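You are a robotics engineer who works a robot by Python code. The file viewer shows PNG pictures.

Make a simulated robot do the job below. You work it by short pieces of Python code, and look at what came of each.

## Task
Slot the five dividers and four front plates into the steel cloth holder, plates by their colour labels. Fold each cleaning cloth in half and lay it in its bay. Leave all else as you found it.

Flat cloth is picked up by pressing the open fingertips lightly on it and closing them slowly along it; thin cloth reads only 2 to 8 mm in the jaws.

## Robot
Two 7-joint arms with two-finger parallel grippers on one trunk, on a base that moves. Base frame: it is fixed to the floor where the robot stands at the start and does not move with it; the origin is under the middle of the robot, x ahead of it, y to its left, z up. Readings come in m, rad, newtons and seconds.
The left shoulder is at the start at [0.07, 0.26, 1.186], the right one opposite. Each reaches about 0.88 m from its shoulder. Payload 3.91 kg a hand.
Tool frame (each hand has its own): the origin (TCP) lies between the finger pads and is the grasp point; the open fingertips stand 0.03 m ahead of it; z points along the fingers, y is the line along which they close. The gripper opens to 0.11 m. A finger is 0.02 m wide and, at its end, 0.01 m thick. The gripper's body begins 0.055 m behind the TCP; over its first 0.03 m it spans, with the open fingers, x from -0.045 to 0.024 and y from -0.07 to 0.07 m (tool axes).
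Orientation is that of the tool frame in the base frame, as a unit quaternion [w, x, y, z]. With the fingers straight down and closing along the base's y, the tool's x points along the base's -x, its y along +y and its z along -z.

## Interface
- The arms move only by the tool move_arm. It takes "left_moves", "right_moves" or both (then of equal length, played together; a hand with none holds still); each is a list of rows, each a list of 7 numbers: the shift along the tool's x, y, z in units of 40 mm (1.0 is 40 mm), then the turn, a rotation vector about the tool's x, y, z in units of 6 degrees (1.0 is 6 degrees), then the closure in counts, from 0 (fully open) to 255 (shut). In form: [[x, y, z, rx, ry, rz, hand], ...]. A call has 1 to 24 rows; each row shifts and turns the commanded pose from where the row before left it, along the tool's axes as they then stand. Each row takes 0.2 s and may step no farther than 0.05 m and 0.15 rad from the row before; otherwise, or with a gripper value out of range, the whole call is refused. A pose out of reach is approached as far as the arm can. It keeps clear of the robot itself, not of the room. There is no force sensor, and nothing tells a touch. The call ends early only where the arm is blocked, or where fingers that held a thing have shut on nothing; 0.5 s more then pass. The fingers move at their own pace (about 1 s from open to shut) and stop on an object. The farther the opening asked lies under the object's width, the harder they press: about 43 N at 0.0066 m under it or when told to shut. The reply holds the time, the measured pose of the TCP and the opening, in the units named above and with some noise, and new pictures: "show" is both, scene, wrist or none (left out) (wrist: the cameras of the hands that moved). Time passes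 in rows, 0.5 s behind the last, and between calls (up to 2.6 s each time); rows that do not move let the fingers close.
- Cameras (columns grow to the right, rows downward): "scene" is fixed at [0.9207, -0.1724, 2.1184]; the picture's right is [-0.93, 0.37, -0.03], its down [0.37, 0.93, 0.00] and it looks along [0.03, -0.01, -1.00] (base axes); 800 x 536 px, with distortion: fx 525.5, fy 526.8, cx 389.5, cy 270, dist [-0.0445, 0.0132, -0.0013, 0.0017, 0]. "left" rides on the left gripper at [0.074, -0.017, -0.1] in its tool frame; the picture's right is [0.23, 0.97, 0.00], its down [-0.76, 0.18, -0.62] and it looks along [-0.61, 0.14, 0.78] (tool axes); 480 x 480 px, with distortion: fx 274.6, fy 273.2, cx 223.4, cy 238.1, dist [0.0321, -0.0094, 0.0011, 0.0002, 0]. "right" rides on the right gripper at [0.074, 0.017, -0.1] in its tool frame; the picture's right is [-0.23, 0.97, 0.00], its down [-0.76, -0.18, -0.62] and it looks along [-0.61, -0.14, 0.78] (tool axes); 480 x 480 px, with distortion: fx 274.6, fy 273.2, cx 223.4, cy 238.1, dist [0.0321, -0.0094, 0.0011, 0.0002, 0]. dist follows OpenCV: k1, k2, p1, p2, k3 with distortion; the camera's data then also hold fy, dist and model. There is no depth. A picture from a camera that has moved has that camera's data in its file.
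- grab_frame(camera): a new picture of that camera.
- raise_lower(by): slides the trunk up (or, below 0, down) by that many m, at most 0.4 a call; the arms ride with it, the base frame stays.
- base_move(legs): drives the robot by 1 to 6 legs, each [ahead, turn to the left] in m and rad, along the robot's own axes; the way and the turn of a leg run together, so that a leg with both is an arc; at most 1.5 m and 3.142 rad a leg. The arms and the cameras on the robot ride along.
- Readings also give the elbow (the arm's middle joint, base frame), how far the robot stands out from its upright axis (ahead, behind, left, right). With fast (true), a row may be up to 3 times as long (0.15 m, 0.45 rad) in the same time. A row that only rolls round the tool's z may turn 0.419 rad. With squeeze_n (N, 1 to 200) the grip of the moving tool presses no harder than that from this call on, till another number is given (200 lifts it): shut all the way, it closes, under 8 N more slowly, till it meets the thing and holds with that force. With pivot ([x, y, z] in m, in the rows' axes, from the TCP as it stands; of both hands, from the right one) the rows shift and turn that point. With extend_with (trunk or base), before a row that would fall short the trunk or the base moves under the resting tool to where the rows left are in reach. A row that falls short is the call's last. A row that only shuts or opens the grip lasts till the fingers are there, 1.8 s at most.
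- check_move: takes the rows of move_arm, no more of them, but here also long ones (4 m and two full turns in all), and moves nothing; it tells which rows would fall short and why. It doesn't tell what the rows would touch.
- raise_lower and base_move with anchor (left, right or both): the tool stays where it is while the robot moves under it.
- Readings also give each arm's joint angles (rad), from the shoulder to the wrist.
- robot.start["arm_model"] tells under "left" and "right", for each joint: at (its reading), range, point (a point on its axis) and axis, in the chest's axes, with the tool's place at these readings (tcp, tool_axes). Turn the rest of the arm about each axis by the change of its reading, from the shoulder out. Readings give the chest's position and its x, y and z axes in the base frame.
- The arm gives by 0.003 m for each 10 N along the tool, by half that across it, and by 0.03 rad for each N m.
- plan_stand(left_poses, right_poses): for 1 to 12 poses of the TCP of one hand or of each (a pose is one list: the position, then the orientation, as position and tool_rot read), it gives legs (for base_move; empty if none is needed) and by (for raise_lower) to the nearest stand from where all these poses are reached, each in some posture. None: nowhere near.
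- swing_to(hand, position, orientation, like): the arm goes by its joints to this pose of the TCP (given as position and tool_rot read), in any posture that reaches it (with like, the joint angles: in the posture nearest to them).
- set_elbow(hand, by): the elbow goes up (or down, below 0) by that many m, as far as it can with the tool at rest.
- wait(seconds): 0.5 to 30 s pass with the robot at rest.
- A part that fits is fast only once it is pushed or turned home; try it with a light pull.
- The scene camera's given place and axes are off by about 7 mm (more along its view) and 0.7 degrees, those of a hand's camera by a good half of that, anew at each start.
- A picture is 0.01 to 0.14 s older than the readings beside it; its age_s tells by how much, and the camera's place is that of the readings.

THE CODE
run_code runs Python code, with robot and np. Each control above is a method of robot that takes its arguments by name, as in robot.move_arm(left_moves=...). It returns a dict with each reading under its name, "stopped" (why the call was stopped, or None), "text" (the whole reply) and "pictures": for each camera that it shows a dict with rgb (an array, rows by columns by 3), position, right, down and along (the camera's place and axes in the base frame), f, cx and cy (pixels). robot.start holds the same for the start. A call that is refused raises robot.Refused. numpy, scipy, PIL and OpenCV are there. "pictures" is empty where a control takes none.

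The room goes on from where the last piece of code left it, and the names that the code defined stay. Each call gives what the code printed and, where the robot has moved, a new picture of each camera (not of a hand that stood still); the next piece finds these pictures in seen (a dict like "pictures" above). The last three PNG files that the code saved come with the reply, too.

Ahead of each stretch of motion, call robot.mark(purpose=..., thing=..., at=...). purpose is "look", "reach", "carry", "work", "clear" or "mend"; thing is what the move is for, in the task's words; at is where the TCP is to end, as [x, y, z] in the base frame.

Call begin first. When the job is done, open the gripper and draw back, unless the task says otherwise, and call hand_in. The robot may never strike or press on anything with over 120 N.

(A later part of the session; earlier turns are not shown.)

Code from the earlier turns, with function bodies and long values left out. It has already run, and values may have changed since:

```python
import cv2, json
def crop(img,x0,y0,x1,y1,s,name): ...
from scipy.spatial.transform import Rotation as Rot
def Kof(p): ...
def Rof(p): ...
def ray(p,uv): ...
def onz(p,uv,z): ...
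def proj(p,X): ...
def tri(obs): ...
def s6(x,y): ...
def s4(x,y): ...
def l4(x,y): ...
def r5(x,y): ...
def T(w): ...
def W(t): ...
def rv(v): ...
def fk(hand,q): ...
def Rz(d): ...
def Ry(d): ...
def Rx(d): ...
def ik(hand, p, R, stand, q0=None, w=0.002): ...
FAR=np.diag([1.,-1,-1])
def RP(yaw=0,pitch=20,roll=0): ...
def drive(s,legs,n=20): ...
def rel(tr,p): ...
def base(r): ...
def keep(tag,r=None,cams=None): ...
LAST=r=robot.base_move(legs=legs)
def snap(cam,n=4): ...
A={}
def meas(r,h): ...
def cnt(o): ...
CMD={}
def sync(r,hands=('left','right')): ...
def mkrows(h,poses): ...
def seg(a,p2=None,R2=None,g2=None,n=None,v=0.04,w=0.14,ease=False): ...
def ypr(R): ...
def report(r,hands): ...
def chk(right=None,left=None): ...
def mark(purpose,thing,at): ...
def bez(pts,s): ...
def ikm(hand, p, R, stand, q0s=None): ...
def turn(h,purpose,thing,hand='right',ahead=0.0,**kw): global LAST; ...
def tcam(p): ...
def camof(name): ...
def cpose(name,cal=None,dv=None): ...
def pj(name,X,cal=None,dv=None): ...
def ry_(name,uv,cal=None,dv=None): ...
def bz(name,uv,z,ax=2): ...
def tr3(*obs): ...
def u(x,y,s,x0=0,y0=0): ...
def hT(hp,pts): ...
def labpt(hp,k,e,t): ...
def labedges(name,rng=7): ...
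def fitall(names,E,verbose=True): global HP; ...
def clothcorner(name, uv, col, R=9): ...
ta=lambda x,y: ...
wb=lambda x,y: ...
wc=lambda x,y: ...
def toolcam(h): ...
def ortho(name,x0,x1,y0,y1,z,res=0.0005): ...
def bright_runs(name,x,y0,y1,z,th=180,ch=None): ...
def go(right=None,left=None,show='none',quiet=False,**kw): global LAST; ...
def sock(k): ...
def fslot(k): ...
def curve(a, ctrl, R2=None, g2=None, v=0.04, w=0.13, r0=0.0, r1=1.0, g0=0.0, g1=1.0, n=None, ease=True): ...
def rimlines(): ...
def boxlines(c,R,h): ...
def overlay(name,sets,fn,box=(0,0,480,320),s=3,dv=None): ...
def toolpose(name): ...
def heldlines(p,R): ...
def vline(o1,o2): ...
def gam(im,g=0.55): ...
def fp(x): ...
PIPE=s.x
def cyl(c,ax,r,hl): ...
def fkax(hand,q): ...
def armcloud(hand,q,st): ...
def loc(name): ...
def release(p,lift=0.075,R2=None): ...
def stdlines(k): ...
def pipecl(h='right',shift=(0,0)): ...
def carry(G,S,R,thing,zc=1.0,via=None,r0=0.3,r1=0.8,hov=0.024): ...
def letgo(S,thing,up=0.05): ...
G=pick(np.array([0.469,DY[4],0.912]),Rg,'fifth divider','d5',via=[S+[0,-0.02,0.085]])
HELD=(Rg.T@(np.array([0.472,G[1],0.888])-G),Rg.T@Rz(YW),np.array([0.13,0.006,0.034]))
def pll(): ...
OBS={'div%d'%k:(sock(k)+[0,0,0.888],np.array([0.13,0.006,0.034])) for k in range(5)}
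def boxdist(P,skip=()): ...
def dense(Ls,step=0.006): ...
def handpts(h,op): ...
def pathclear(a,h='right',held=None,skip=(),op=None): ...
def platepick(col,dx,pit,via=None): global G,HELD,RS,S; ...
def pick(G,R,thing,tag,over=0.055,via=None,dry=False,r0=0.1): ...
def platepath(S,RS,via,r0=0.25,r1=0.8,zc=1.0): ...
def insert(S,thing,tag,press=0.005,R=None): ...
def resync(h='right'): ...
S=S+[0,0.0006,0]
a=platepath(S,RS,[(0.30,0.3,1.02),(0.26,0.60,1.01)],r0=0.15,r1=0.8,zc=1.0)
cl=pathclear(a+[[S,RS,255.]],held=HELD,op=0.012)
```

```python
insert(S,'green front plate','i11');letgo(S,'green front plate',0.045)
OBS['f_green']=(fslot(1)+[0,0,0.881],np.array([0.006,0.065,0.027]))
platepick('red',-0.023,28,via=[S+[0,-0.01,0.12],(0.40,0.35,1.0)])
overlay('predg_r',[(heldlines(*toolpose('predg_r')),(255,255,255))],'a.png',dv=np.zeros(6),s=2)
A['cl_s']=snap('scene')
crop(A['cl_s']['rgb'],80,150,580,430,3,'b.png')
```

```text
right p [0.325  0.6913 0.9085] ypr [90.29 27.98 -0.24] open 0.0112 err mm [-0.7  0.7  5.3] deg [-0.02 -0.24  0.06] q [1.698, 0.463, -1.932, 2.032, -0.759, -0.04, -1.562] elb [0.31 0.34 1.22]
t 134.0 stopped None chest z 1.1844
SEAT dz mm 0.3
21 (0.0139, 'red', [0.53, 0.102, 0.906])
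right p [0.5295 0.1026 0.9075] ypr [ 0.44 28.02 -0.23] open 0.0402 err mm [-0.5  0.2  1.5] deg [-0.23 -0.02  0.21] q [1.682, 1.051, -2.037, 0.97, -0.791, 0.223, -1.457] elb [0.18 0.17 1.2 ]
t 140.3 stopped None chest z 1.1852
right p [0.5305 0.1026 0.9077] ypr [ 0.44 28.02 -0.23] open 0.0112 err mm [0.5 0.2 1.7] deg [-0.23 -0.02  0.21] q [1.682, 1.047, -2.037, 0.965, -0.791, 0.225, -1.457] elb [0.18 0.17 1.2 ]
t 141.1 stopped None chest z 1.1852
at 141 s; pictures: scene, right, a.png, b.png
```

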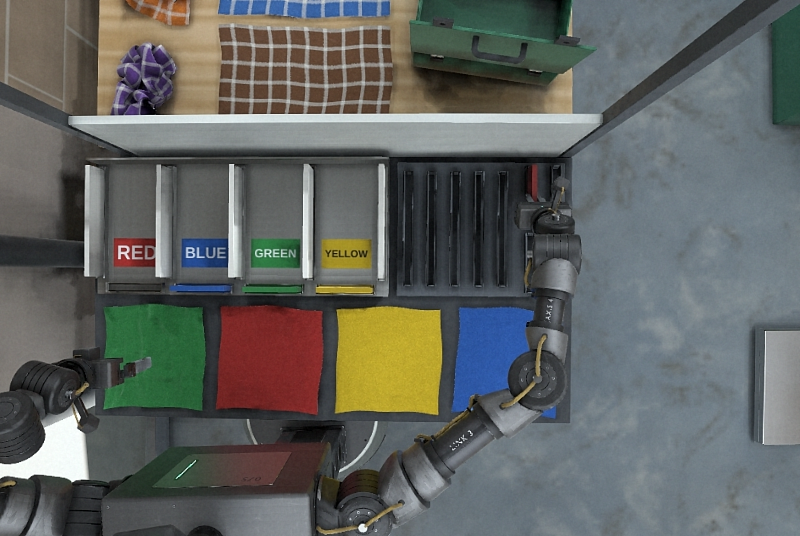

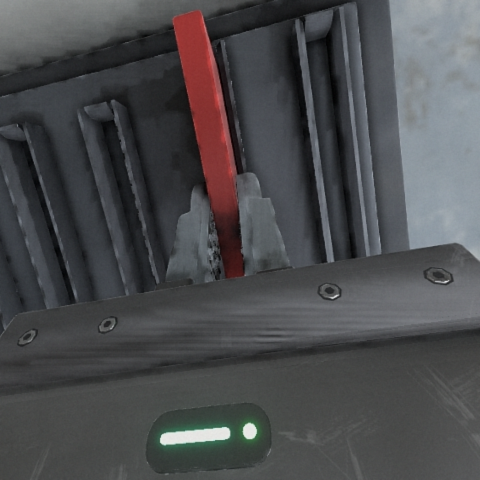

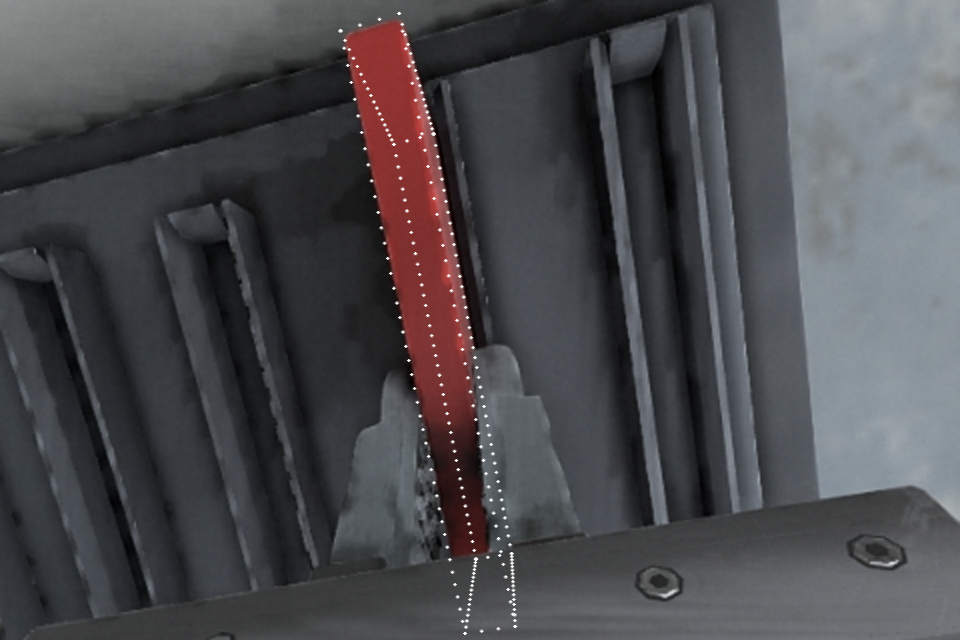

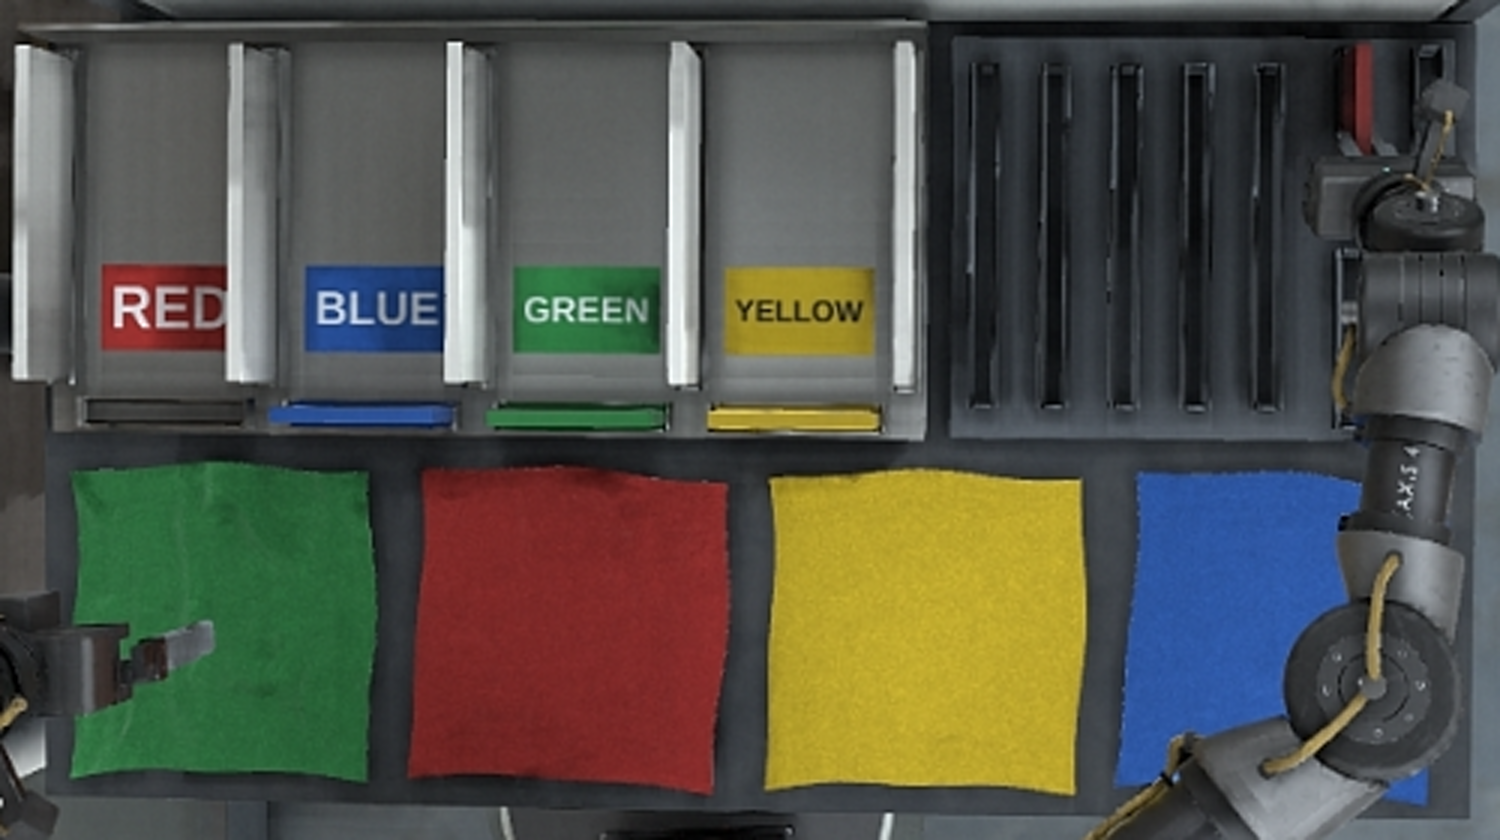

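```python
from scipy.spatial import cKDTree
def tipR(psi,pit,lean=0): return Rz(psi)@Rx(lean)@Ry(-pit)@FAR
def tcp_for(tip,R): return np.array(tip,float)-R@np.array([0,0,0.03])
def pair(c,z,psi,B,d=0.18,pB=18,pA=28,lean=0):
    # fingertip centres on the ridge; B is the hand on the +u side
    uu=Rz(psi)[:,0];Ah='left' if B=='right' else 'right';c=np.r_[c[:2],z];out={}
    for h,s,pit in((B,1,pB),(Ah,-1,pA)):
        R=tipR(psi,pit,lean);out[h]=(tcp_for(c+s*d/2*uu,R),R)
    return out
def evalpair(P,st,tag=''):
    Cs={};txt=tag
    for h,(p,R) in P.items():
        q,e,m=ikm(h,p,R,st,[[1.9,0.8,-1.9,1.6,-1.0,0.2,j] for j in(-1,1)]);Cs[h]=np.concatenate(list(armcloud(h,q,st).values()))
        txt+=' %s %s e%.3f m%.2f'%(h[0],q.round(2).tolist(),e,m)
    al=np.r_[Cs['left'],Cs['right']];loc_=(al-[st[0],st[1],st[3]])@Rz(st[2]);qq=np.abs(loc_-[0.025,0,-0.055])-[0.125,0.19,0.135]
    txt+=' arms %.3f chest %.3f maxY %.2f pipe %.3f'%(cKDTree(Cs['left']).query(Cs['right'])[0].min(),np.linalg.norm(np.maximum(qq,0),axis=1).min(),al[:,1].max(),(np.linalg.norm(al[:,:2]-PIPE[:2],axis=1)-PIPE[2]).min())
    print(txt)
for st in[(-0.136,0.723,40,1.185),(-0.21,0.694,38,1.185),(-0.21,0.694,45,1.185),(-0.21,0.694,45,1.25)]:
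    print(st)
    for z in(0.853,1.05): evalpair(pair((0.148,1.015),z,0,'right'),st,'green z%.2f'%z)
for st in[(-0.136,0.723,0,1.185),(-0.136,0.723,8,1.185),(-0.136,0.723,8,1.25)]:
    print(st)
    for y,z in((0.83,1.05),(0.80,0.94),(0.66,0.863)): evalpair(pair((0.475,y),z,0,'right'),st,'bay y%.2f'%y)
```

```text
(-0.136, 0.723, 40, 1.185)
green z0.85 r [1.86, -0.23, -2.13, 1.76, -1.19, 0.02, 1.06] e0.000 m0.17 l [1.93, -0.05, -2.57, 2.51, -0.45, -0.9, -0.24] e0.028 m0.00 arms 0.018 chest 0.036 maxY 1.26 pipe 0.195
green z1.05 r [2.36, -0.17, -2.05, 1.81, -1.1, 0.47, 1.0] e0.000 m0.23 l [2.83, 0.02, -2.57, 2.51, -0.09, -0.02, -0.21] e0.052 m0.00 arms 0.008 chest 0.017 maxY 1.12 pipe 0.195
(-0.21, 0.694, 38, 1.185)
green z0.85 r [1.81, -0.19, -2.16, 1.48, -1.17, 0.06, 0.75] e0.000 m0.21 l [1.75, 0.27, -2.14, 2.42, -0.96, -0.73, -0.26] e0.000 m0.10 arms 0.032 chest 0.042 maxY 1.31 pipe 0.195
green z1.05 r [2.28, -0.18, -2.15, 1.54, -1.13, 0.49, 0.71] e0.000 m0.22 l [2.45, 0.33, -2.11, 2.5, -0.73, -0.13, -0.14] e0.000 m0.01 arms 0.023 chest 0.018 maxY 1.25 pipe 0.195
(-0.21, 0.694, 45, 1.185)
green z0.85 r [1.85, -0.06, -2.21, 1.65, -1.15, 0.03, 0.88] e0.000 m0.32 l [1.71, 0.21, -2.05, 2.31, -0.95, -0.65, -0.42] e0.000 m0.21 arms 0.030 chest 0.050 maxY 1.31 pipe 0.195
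green z1.05 r [2.31, -0.04, -2.19, 1.7, -1.11, 0.45, 0.82] e0.000 m0.35 l [2.33, 0.27, -1.95, 2.39, -0.82, -0.09, -0.23] e0.000 m0.12 arms 0.028 chest 0.027 maxY 1.26 pipe 0.195
(-0.21, 0.694, 45, 1.25)
green z0.85 r [1.68, -0.06, -2.21, 1.55, -1.16, -0.09, 0.82] e0.000 m0.31 l [1.47, 0.27, -2.01, 2.19, -0.94, -0.77, -0.64] e0.000 m0.32 arms 0.030 chest 0.057 maxY 1.31 pipe 0.195
green z1.05 r [2.17, -0.05, -2.19, 1.73, -1.12, 0.3, 0.87] e0.000 m0.35 l [2.17, 0.21, -2.03, 2.41, -0.82, -0.3, -0.24] e0.000 m0.10 arms 0.030 chest 0.031 maxY 1.27 pipe 0.195
(-0.136, 0.723, 0, 1.185)
bay y0.83 r [2.04, -0.4, -2.31, 0.77, -0.95, 0.63, -0.22] e0.038 m0.00 l [2.33, 0.19, -2.1, 2.14, -1.03, -0.01, 0.3] e0.000 m0.38 arms 0.006 chest 0.010 maxY 1.11 pipe 0.157
bay y0.80 r [1.81, -0.4, -2.29, 0.67, -1.01, 0.46, -0.33] e0.016 m0.00 l [2.06, 0.06, -2.14, 2.09, -1.06, -0.27, 0.39] e0.000 m0.40 arms 0.018 chest 0.024 maxY 1.06 pipe 0.163
bay y0.66 r [1.68, -0.04, -2.08, 0.99, -1.04, 0.09, -0.47] e0.000 m0.37 l [1.77, -0.27, -2.03, 1.65, -1.21, -0.3, 0.35] e0.000 m0.14 arms 0.035 chest 0.037 maxY 0.99 pipe 0.275
(-0.136, 0.723, 8, 1.185)
bay y0.83 r [2.02, -0.38, -2.48, 0.68, -1.01, 0.78, -0.22] e0.000 m0.03 l [2.29, 0.06, -2.04, 1.99, -1.0, 0.02, 0.19] e0.000 m0.47 arms 0.008 chest 0.015 maxY 1.11 pipe 0.176
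bay y0.80 r [1.83, -0.21, -2.2, 0.84, -1.1, 0.33, -0.29] e0.000 m0.19 l [2.02, -0.05, -2.07, 1.94, -1.05, -0.23, 0.25] e0.000 m0.35 arms 0.035 chest 0.037 maxY 1.07 pipe 0.168
bay y0.66 r [1.73, 0.19, -2.09, 1.25, -1.04, -0.0, -0.33] e0.000 m0.43 l [1.68, -0.37, -1.91, 1.47, -1.27, -0.35, 0.14] e0.000 m0.03 arms 0.040 chest 0.029 maxY 1.01 pipe 0.270
(-0.136, 0.723, 8, 1.25)
bay y0.83 r [1.9, -0.34, -2.37, 0.71, -1.04, 0.58, -0.24] e0.000 m0.06 l [2.14, 0.04, -2.07, 2.01, -1.02, -0.15, 0.21] e0.000 m0.44 arms 0.023 chest 0.025 maxY 1.11 pipe 0.156
bay y0.80 r [1.7, -0.22, -2.19, 0.79, -1.06, 0.23, -0.32] e0.000 m0.19 l [1.84, -0.06, -2.09, 1.89, -1.08, -0.38, 0.21] e0.000 m0.34 arms 0.039 chest 0.045 maxY 1.07 pipe 0.158
bay y0.66 r [1.58, 0.19, -2.04, 1.15, -1.01, -0.1, -0.42] e0.000 m0.46 l [1.46, -0.35, -1.89, 1.35, -1.28, -0.53, 0.01] e0.000 m0.05 arms 0.037 chest 0.030 maxY 1.01 pipe 0.271
at 141 s; pictures: none, as the robot has not moved
```

```python
def pairposes(lst,B='right',g=255.,**kw):
    out={'left':[],'right':[]}
    for c,z,psi,lean in lst:
        P=pair(c,z,psi,B,lean=lean,**kw)
        for h in out: out[h].append([P[h][0],P[h][1],g])
    return out
print(tipR(0,20,15)[:,2])  # lean>0: fingers point to +Y, wrist leans to -Y
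lst=[((0.40,0.85),1.05,0,15),((0.475,0.85),1.04,0,20),((0.475,0.85),0.96,0,20),((0.475,0.78),0.935,0,18),((0.475,0.72),0.885,0,14),((0.475,0.679),0.862,0,10)]
for kw in(dict(d=0.18,pB=20,pA=30),dict(d=0.19,pB=22,pA=32),dict(d=0.17,pB=20,pA=30),dict(d=0.19,pB=15,pA=20)):
    PP=pairposes(lst,**kw)
    pre_l=[[np.array([0.18,0.96,1.12]),RP(-90,10),0.],[np.array([0.2,0.92,1.1]),RP(0,25),0.]]
    pre_r=[[np.array([0.52,0.3,1.05]),RP(0,20),255.],[np.array([0.52,0.7,1.08]),RP(0,20),255.]]
    print(kw);chk(right=pre_r+PP['right'],left=pre_l+PP['left'])
```

```text
[ 0.342   0.2432 -0.9077]
{'d': 0.18, 'pB': 20, 'pA': 30}
left hand would fall short: row 2, 3 (row 2: joint 3, 4 at its end (1 is at the shoulder); short by 0.043 m and 1.396 rad; another posture of the arm reaches the last pose; with extend_with the robot looks for a place from which the rows are in reach)
{'d': 0.19, 'pB': 22, 'pA': 32}
left hand would fall short: row 2, 3 (row 2: joint 3, 4 at its end (1 is at the shoulder); short by 0.043 m and 1.396 rad; another posture of the arm reaches the last pose; with extend_with the robot looks for a place from which the rows are in reach)
{'d': 0.17, 'pB': 20, 'pA': 30}
left hand would fall short: row 2, 3 (row 2: joint 3, 4 at its end (1 is at the shoulder); short by 0.043 m and 1.396 rad; another posture of the arm reaches the last pose; with extend_with the robot looks for a place from which the rows are in reach)
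{'d': 0.19, 'pB': 15, 'pA': 20}
left hand would fall short: row 2, 3 (row 2: joint 3, 4 at its end (1 is at the shoulder); short by 0.043 m and 1.396 rad; another posture of the arm reaches the last pose; with extend_with the robot looks for a place from which the rows are in reach)
at 141 s; pictures: scene
```

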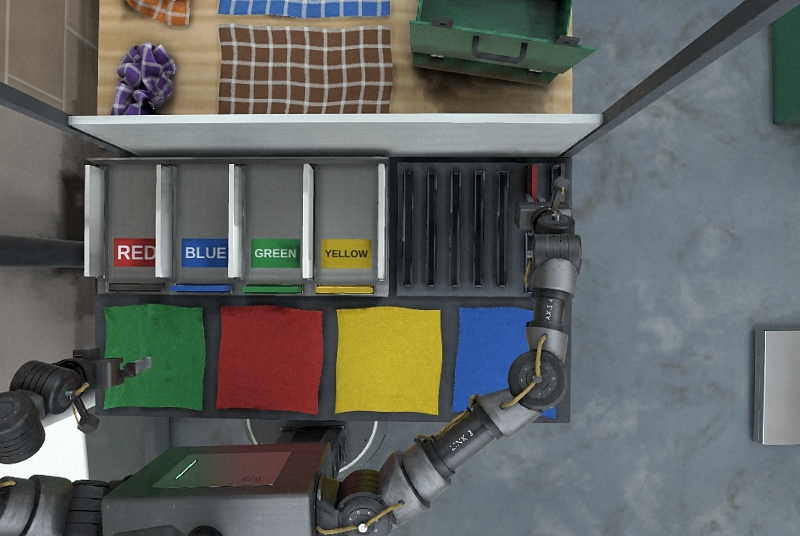

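```python
pre_l=[[np.array([0.27,0.96,1.1]),RP(-90,0),0.],[np.array([0.3,0.92,1.1]),RP(0,20),0.]]
for kw in(dict(d=0.18,pB=20,pA=30),dict(d=0.15,pB=20,pA=25),dict(d=0.12,pB=20,pA=20),dict(d=0.06,pB=20,pA=20)):
    PP=pairposes(lst,**kw);print(kw);chk(right=pre_r+PP['right'],left=pre_l+PP['left'])
for st in[(-0.21,0.69,45,1.185),(-0.19,0.70,45,1.185)]:
    print(ikm('right',S,RS,st,[[1.9,0.8,-1.9,1.6,-1.0,0.2,-1]]))
print(S,G)
```

```text
{'d': 0.18, 'pB': 20, 'pA': 30}
every row is in reach
{'d': 0.15, 'pB': 20, 'pA': 25}
every row is in reach
{'d': 0.12, 'pB': 20, 'pA': 20}
right hand would fall short: row 3 (row 3: the arm would meet the other arm; short by 0.011 m and 0.017 rad; another posture of the arm reaches the last pose; with extend_with the robot looks for a place from which the rows are in reach)
{'d': 0.06, 'pB': 20, 'pA': 20}
left hand would fall short: row 3, 4, 5, 6, 7, 8 (row 3: the arm would meet the other arm; short by 0.017 m and 0.052 rad; another posture of the arm reaches the last pose; with extend_with the robot looks for a place from which the rows are in reach)
right hand would fall short: row 3, 4 (row 3: the arm would meet the other arm; short by 0.042 m and 0.07 rad; another posture of the arm reaches the last pose; with extend_with the robot looks for a place from which the rows are in reach)
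(array([ 1.661 ,  0.5022, -1.8877,  1.6475, -0.8328, -0.11  , -1.2316]), np.float64(1.0319839928028815e-07), np.float64(0.6332342542122085))
(array([ 1.6693,  0.5103, -1.894 ,  1.7361, -0.8384, -0.1599, -1.17  ]), np.float64(1.1246469719553545e-07), np.float64(0.6277295761643793))
[0.3243 1.0333 0.9077] [0.5305 0.1026 0.9077]
at 141 s; pictures: scene
```

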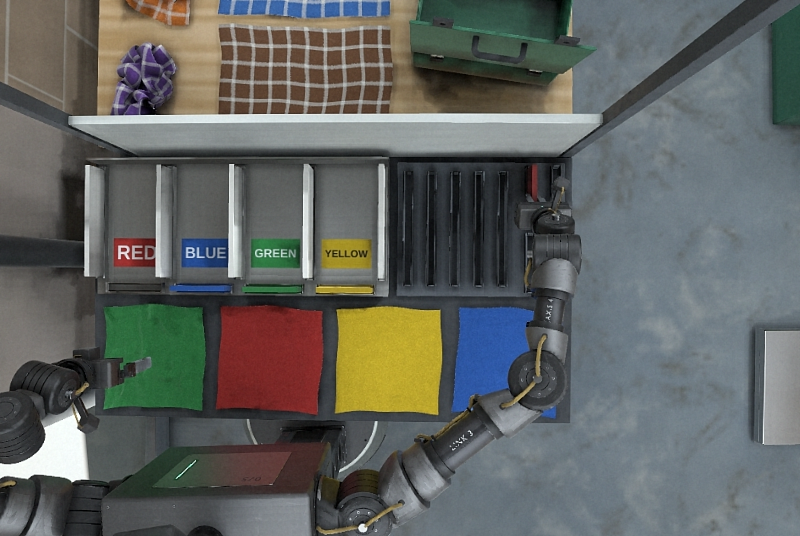

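```python
a=seg(CMD['right'],G+[0,0,0.03],n=1)
a+=curve(a[-1],[G+[0,0,0.13],(0.47,0.35,1.02),(0.458,0.611,1.01)],RP(48,28),r0=0.2)
print(len(a),pathclear(a,held=HELD,op=0.012));chk(right=a)
mark('carry','red front plate',a[-1][0])
r=go(right=a)
r=turn(45,'carry','red front plate',ahead=-0.09)
S=S+[0,0.0005,0]
a=curve(CMD['right'],[np.r_[S[0]-0.005,S[1],1.0],S+[0,0,0.036]],RS,r1=0.6,v=0.03);a+=seg(a[-1],S+[0,0,0.024],n=1)
cl=pathclear(a+[[S,RS,255.]],held=HELD,op=0.012);print(len(a),cl);assert cl[0]>0.012
mark('carry','red front plate',S)
r=go(right=a)
A['o9_r']=snap('right',3);print(loc('o9_r'),S)
overlay('o9_r',[(rimlines(),(255,0,255)),(heldlines(*toolpose('o9_r')),(0,255,255))],'a.png',dv=np.zeros(6),s=2)
```

```text
15 (0.022, 'board', [0.53, 0.103, 0.918])
every row is in reach
right p [0.4572 0.6117 1.0086] ypr [48.14 27.78 -0.21] open 0.0112 err mm [-0.8  0.7 -1.4] deg [-0.31 -0.01  0.14] q [1.895, 0.564, -1.874, 1.85, -0.949, -0.014, -1.04] elb [0.28 0.31 1.28]
t 144.8 stopped None chest z 1.1849
base [-0.2181  0.6871 44.1893  1.1849] None []
left p [-0.1357  1.0781  1.1301] ypr [-135.83   -0.      0.  ] open 0.11 err mm [0. 0. 0.] deg [0. 0. 0.] q [2.616, 0.606, -2.032, 2.475, -1.007, 0.658, -2.852] elb [-0.36  1.18  1.46]
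right p [0.303  0.991  1.0093] ypr [88.86 27.68 -0.31] open 0.0112 err mm [0. 0. 0.] deg [0. 0. 0.] q [1.895, 0.565, -1.873, 1.852, -0.953, -0.016, -1.04] elb [0.37 0.65 1.28]
t 147.5 stopped None chest z 1.1849
4 (0.0253, 'div3', [0.324, 1.034, 0.908])
right p [0.3248 1.0339 0.9316] ypr [90.32 28.07 -0.11] open 0.0112 err mm [ 0.5  0.1 -0.1] deg [ 0.07 -0.11  0.1 ] q [1.723, 0.476, -1.913, 1.62, -0.833, -0.047, -1.22] elb [0.37 0.69 1.23]
t 148.9 stopped None chest z 1.1849
(array([0.3243, 1.0343, 0.9308]), 44) [0.3243 1.0338 0.9077]
at 149 s; pictures: scene, right, left, a.png
```

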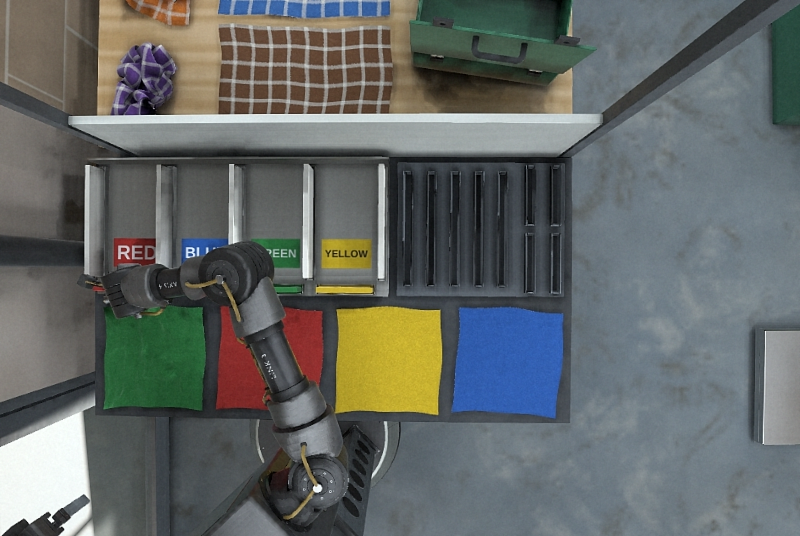

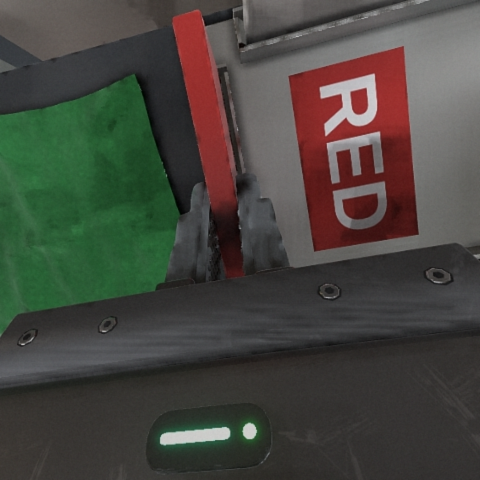

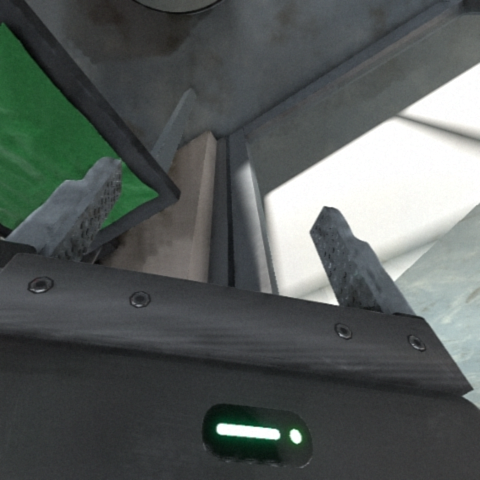

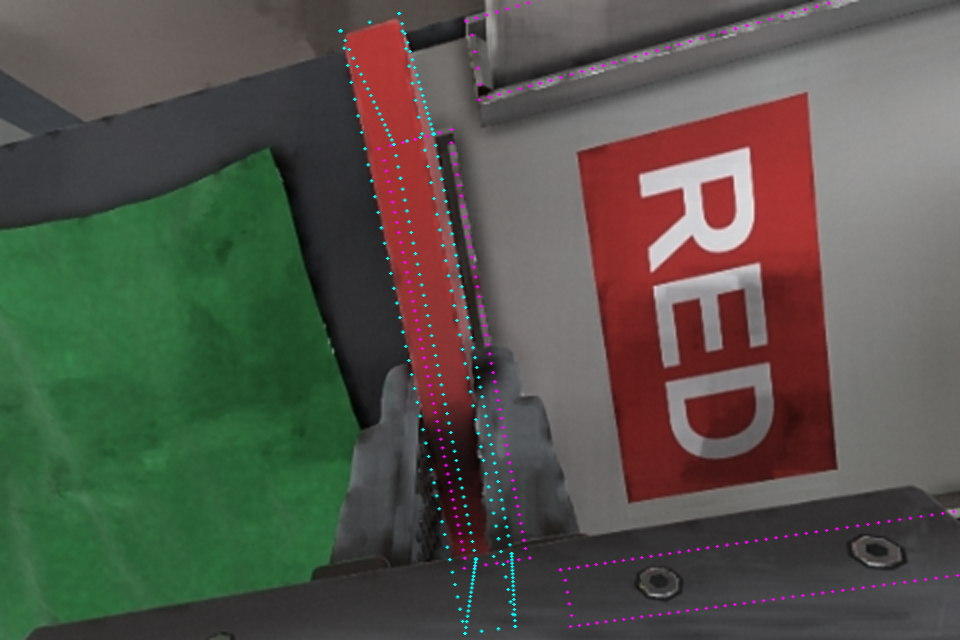

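```python
insert(S,'red front plate','i12');letgo(S,'red front plate',0.045)
OBS['f_red']=(fslot(3)+[0,0,0.881],np.array([0.006,0.065,0.027]))
CI={'yellow':0,'green':1,'blue':2,'red':3}
def cmask(im,col,th=22):
    im=im.astype(float);r_,g_,b_=im[...,0],im[...,1],im[...,2]
    v={'yellow':np.minimum(r_,g_)-b_,'green':g_-np.maximum(r_,b_),'blue':b_-np.maximum(r_,g_),'red':r_-np.maximum(g_,b_)}[col]
    return v
def outline(name,col,box=(0.0,0.305,0.0,1.17),z=0.852,res=0.001):
    im,xs,ys=ortho(name,*box,z,res);v=cmask(im,col);m=(v>0.5*np.percentile(v[v>15],60)).astype(np.uint8)
    cs,_=cv2.findContours(m,cv2.RETR_EXTERNAL,cv2.CHAIN_APPROX_NONE);c=max(cs,key=cv2.contourArea)[:,0]
    return np.c_[xs[c[:,1]],ys[c[:,0]]],cv2.contourArea(c)*res*res
CL={}
for col in CI:
    o,ar=outline('stand_s' if col in('blue','yellow') else 't2_s' if col=='red' else 'start_s',col);c=o.mean(0)
    cs=[o[np.argmax((o-c)@d)] for d in([1,1],[1,-1],[-1,-1],[-1,1])];CL[col]=np.array(cs)
    print(col,'area',round(ar,4),'corners BL,BR,FR,FL',np.round(cs,4).tolist())
    for x in(0.04,0.06,0.148,0.236,0.256):
        q=o[abs(o[:,0]-x)<0.002][:,1];print('   x',x,'ymid',((q.max()+q.min())/2).round(4),'w',np.ptp(q).round(4))
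    for dy in(-0.09,0,0.09):
        q=o[abs(o[:,1]-c[1]-dy)<0.002][:,0];print('   y',(c[1]+dy).round(4),'xmid',((q.max()+q.min())/2).round(4),'w',np.ptp(q).round(4))
```

```text
right p [0.3242 1.0338 0.9077] ypr [90.17 28.12  0.18] open 0.0112 err mm [-0.1 -0.1  5. ] deg [ 0.12  0.18 -0.06] q [1.676, 0.471, -1.922, 1.597, -0.801, -0.07, -1.246] elb [0.37 0.69 1.21]
t 150.2 stopped None chest z 1.185
SEAT dz mm 0.0
yellow area 0.0615 corners BL,BR,FR,FL [[0.276, 0.559], [0.278, 0.315], [0.028, 0.316], [0.028, 0.56]]
   x 0.04 ymid 0.438 w 0.246
   x 0.06 ymid 0.4375 w 0.245
   x 0.148 ymid 0.434 w 0.252
   x 0.236 ymid 0.434 w 0.244
   x 0.256 ymid 0.435 w 0.246
   y 0.346 xmid 0.1545 w 0.247
   y 0.436 xmid 0.1585 w 0.253
   y 0.526 xmid 0.155 w 0.246
green area 0.0616 corners BL,BR,FR,FL [[0.272, 1.138], [0.277, 0.894], [0.026, 0.893], [0.022, 1.138]]
   x 0.04 ymid 1.0145 w 0.247
   x 0.06 ymid 1.0135 w 0.245
   x 0.148 ymid 1.011 w 0.254
   x 0.236 ymid 1.012 w 0.244
   x 0.256 ymid 1.0145 w 0.247
   y 0.9238 xmid 0.1525 w 0.247
   y 1.0138 xmid 0.1565 w 0.253
   y 1.1038 xmid 0.1515 w 0.247
blue area 0.062 corners BL,BR,FR,FL [[0.284, 0.266], [0.273, 0.02], [0.023, 0.034], [0.035, 0.28]]
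   x 0.04 ymid 0.1565 w 0.249
   x 0.06 ymid 0.155 w 0.248
   x 0.148 ymid 0.146 w 0.254
   x 0.236 ymid 0.142 w 0.246
   x 0.256 ymid 0.1425 w 0.247
   y 0.0586 xmid 0.1505 w 0.249
   y 0.1486 xmid 0.1605 w 0.253
   y 0.2386 xmid 0.161 w 0.246
red area 0.0617 corners BL,BR,FR,FL [[0.28, 0.842], [0.272, 0.599], [0.023, 0.608], [0.031, 0.853]]
   x 0.04 ymid 0.73 w 0.248
   x 0.06 ymid 0.729 w 0.246
   x 0.148 ymid 0.722 w 0.254
   x 0.236 ymid 0.72 w 0.246
   x 0.256 ymid 0.7205 w 0.247
   y 0.6345 xmid 0.15 w 0.248
   y 0.7245 xmid 0.1575 w 0.253
   y 0.8145 xmid 0.157 w 0.246
at 152 s; pictures: scene, right
```

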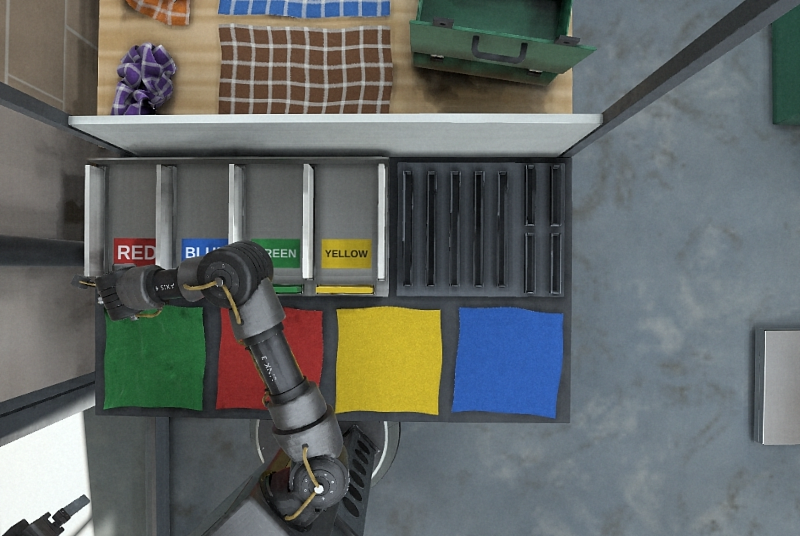

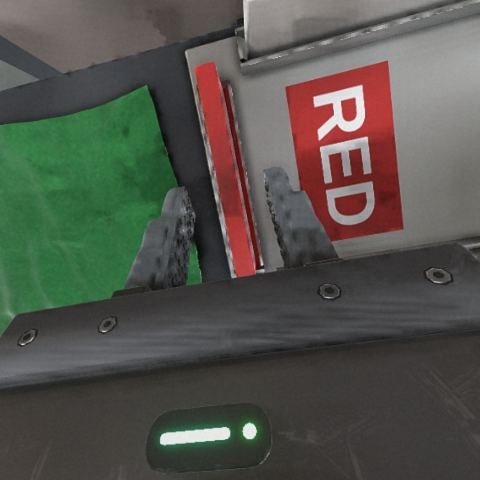

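```python
print('board foot',bz('w1_r',[wc(630,570),wc(612,800)],0.85),bz('predg_r',[u(10,152,2),u(300,68,2)],0.85))
PIT=20;D=0.18;W0=cnt(0.05)
def pr(c,zlow,psi=0,B='right',lean=0,g=255.,d=None,pB=PIT,pA=PIT):
    uu=Rz(psi)[:,0];P=pair(np.array(c[:2])+0.005*uu[:2],zlow+0.0034,psi,B,d=d or D,pB=pB,pA=pA,lean=lean)
    return {h:[v[0],v[1],g] for h,v in P.items()}
def both(fl,fr):
    n=max(len(fl(None)),len(fr(None)));return dict(left=fl(n),right=fr(n))
def thin(a,k=2): return a[::-k][::-1]
cg=(0.150,1.0145);PSI=0.4
H=pr(cg,0.895,PSI,g=W0)
mv=both(lambda n:curve(CMD['left'],[(-0.03,1.05,1.08),H['left'][0]+[0,0,0.08],H['left'][0]],H['left'][1],W0,r1=0.95,n=n),
        lambda n:curve(CMD['right'],[CMD['right'][0]+[-0.02,0,0.03],H['right'][0]+[0,0,0.05],H['right'][0]],H['right'][1],W0,r0=0.1,r1=0.8,g0=0.3,n=n))
print(len(mv['left']),pathclear(mv['right']),pathclear(mv['left'],'left'))
ex=[pr(cg,0.849,PSI),pr(cg,0.97,PSI),pr((0.25,0.95),1.04,20)]
chk(**{h:thin(mv[h])+[e[h] for e in ex] for h in mv})
```

```text
board foot [[0.6431 0.4098 0.85  ]
 [0.6437 0.3715 0.85  ]] [[0.6442 0.2305 0.85  ]
 [0.6458 0.1328 0.85  ]]
22 (0.0196, 'f_red', [0.324, 1.034, 0.954]) (0.2401, 'f_red', [0.055, 1.014, 0.927])
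every row is in reach
at 152 s; pictures: scene
```

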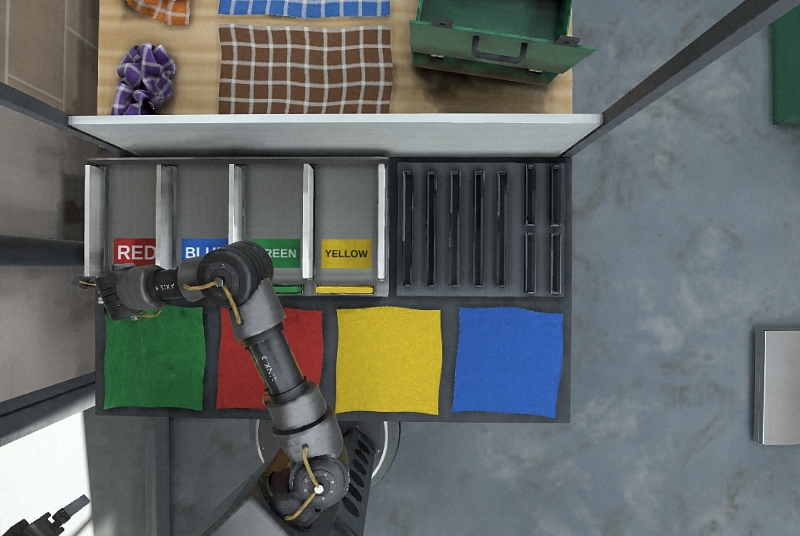

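```python
mark('reach','green cloth',pr(cg,0.85,PSI)['right'][0])
r=go(**mv)
def armsinfo():
    for h in('left','right'):
        C=np.concatenate(list(armcloud(h,LAST[h+'_joint angles'],base(LAST)).values()));i=C[:,1].argmax();print(h,'maxY',C[i].round(2),'maxX',C[C[:,0].argmax()].round(2),'pipe',(np.linalg.norm(C[:,:2]-PIPE[:2],axis=1)-PIPE[2]).min().round(3))
armsinfo()
A['ch_r']=snap('right',2);A['ch_l']=snap('left',2)
```

```text
right p [0.2341 1.0156 0.9258] ypr [ 0.31 19.9  -0.05] open 0.0492 err mm [-0.6  0.5 -0.8] deg [-0.05  0.1  -0.09] q [1.904, -0.054, -2.143, 1.616, -1.229, 0.073, 0.813] elb [0.24 0.83 1.29]
left p [0.0552 1.0146 0.926 ] ypr [ 0.48 19.96  0.02] open 0.05 err mm [ 0.4  0.8 -0.6] deg [0.02 0.04 0.08] q [1.986, 0.122, -2.15, 2.238, -0.799, -0.3, -0.346] elb [-0.11  1.18  1.32]
t 156.8 stopped None chest z 1.1848
left maxY [-0.12  1.27  1.31] maxX [0.12 1.01 1.04] pipe 0.296
right maxY [0.17 1.08 1.1 ] maxX [0.32 0.83 1.28] pipe 0.192
at 157 s; pictures: scene, right, left
```

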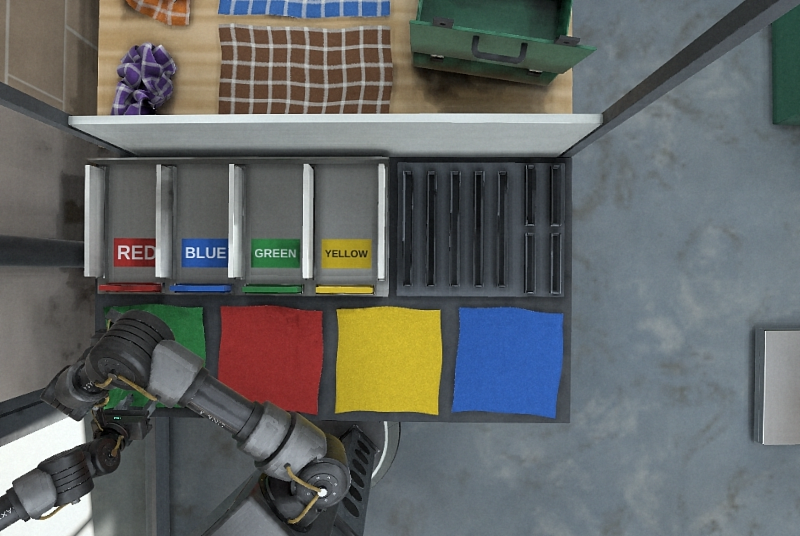

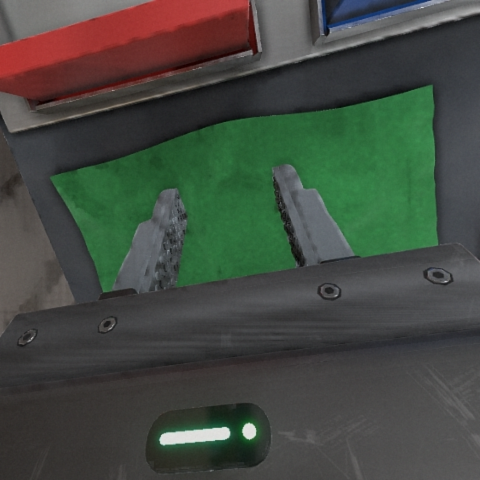

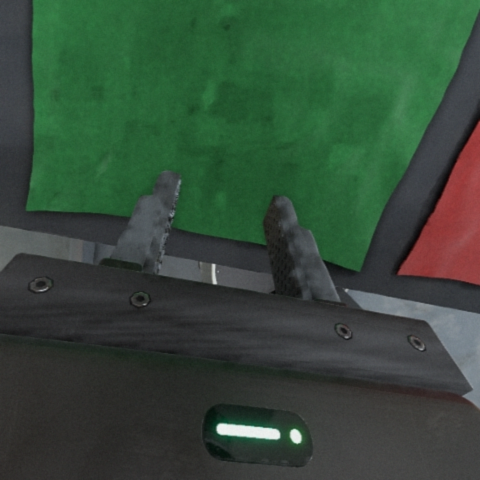

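```python
print(bz('ch_r',[clothcorner('ch_r',(52,177),1),clothcorner('ch_r',(432,85),1)],0.852),bz('ch_l',[clothcorner('ch_l',(27,210),1),clothcorner('ch_l',(360,270),1)],0.852))
def go2(Ps,ns=None,**kw):
    mv={'left':[],'right':[]};cur={h:CMD[h] for h in mv}
    for i,P in enumerate(Ps):
        n=ns[i] if ns and ns[i] else max(len(seg(cur[h],*P[h])) for h in mv)
        for h in mv: mv[h]+=seg(cur[h],*P[h],n=n);cur[h]=mv[h][-1]
    return go(**mv,**kw)
def zlow(h):
    p,R=meas(LAST,h);return round(float(min((p+R@np.array([x,y,0.03]))[2] for x in(-.01,.01) for y in(-.005,.005))),4)
for h in('left','right'): resync(h)
r=go2([pr(cg,0.862,PSI,g=W0),pr(cg,0.8485,PSI,g=W0)],[2,3])
print(zlow('left'),zlow('right'))
A['cp_r']=snap('right',2);A['cp_l']=snap('left',2)
```

```text
[[0.2742 1.1415 0.852 ]
 [0.278  0.8889 0.852 ]] [[0.0213 1.1395 0.852 ]
 [0.0255 0.8867 0.852 ]]
right p [0.2348 1.0148 0.8826] ypr [ 0.24 20.13  0.09] open 0.0492 err mm [ 0.  -0.3  2.5] deg [ 0.09 -0.13 -0.16] q [1.815, -0.068, -2.182, 1.578, -1.199, 0.002, 0.812] elb [0.24 0.84 1.26]
left p [0.0542 1.0135 0.8831] ypr [ 0.5  20.03  0.11] open 0.05 err mm [-0.5 -0.3  3. ] deg [ 0.11 -0.03  0.1 ] q [1.871, 0.106, -2.192, 2.194, -0.791, -0.396, -0.396] elb [-0.1   1.19  1.28]
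t 158.2 stopped None chest z 1.185
0.8515 0.851
at 158 s; pictures: scene, right, left
```

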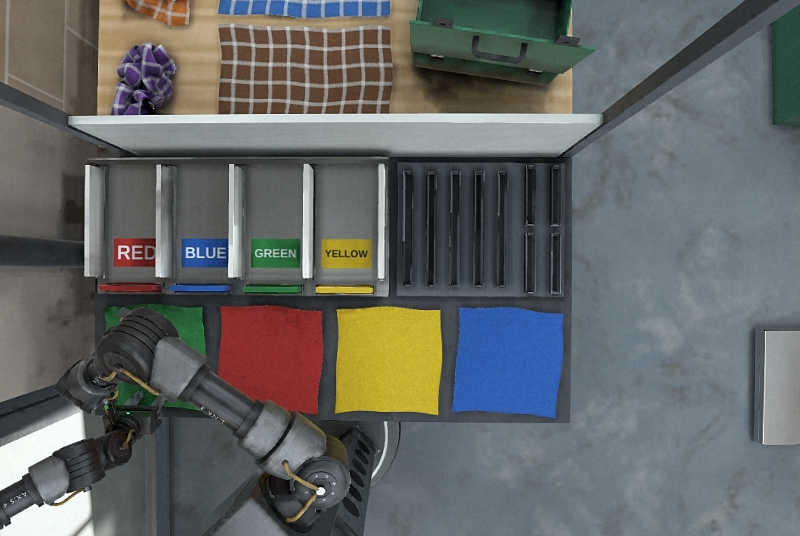

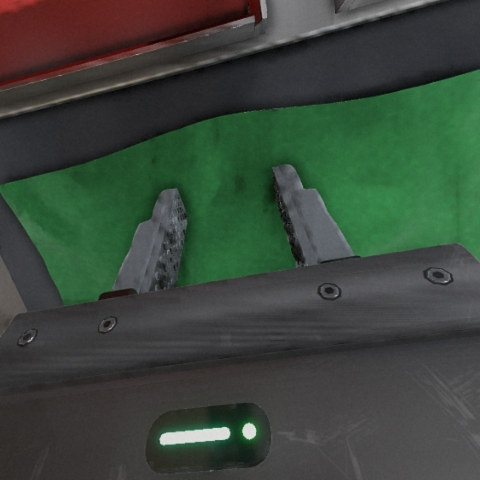

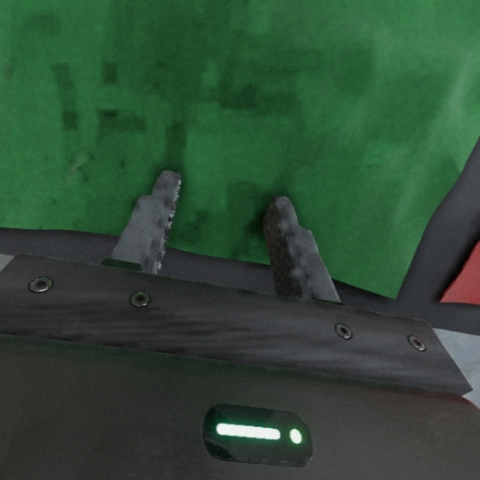

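```python
mark('work','green cloth (pinch the centre line)',CMD['right'][0])
r=go2([pr(cg,0.8485,PSI,g=255.)],[9])
print(zlow('left'),zlow('right'))
A['cq_r']=snap('right',2);A['cq_l']=snap('left',2)
crop(gam(A['cq_r']['rgb'],.7),0,40,480,320,3,'a.png');crop(gam(A['cq_l']['rgb'],.7),0,0,480,320,3,'b.png')
```

```text
right p [0.2343 1.0145 0.8826] ypr [ 0.64 19.97 -0.01] open 0.002 err mm [-0.5 -0.6  2.5] deg [-0.01  0.03  0.24] q [1.815, -0.068, -2.18, 1.58, -1.199, 0.002, 0.805] elb [0.24 0.84 1.26]
left p [0.0542 1.0121 0.883 ] ypr [ 0.38 20.23  0.  ] open 0.002 err mm [-0.5 -1.7  2.9] deg [ 0.   -0.23 -0.02] q [1.869, 0.106, -2.19, 2.199, -0.791, -0.401, -0.393] elb [-0.1   1.19  1.28]
t 162.0 stopped None chest z 1.1848
0.8514 0.851
at 162 s; pictures: scene, right, left, a.png, b.png
```

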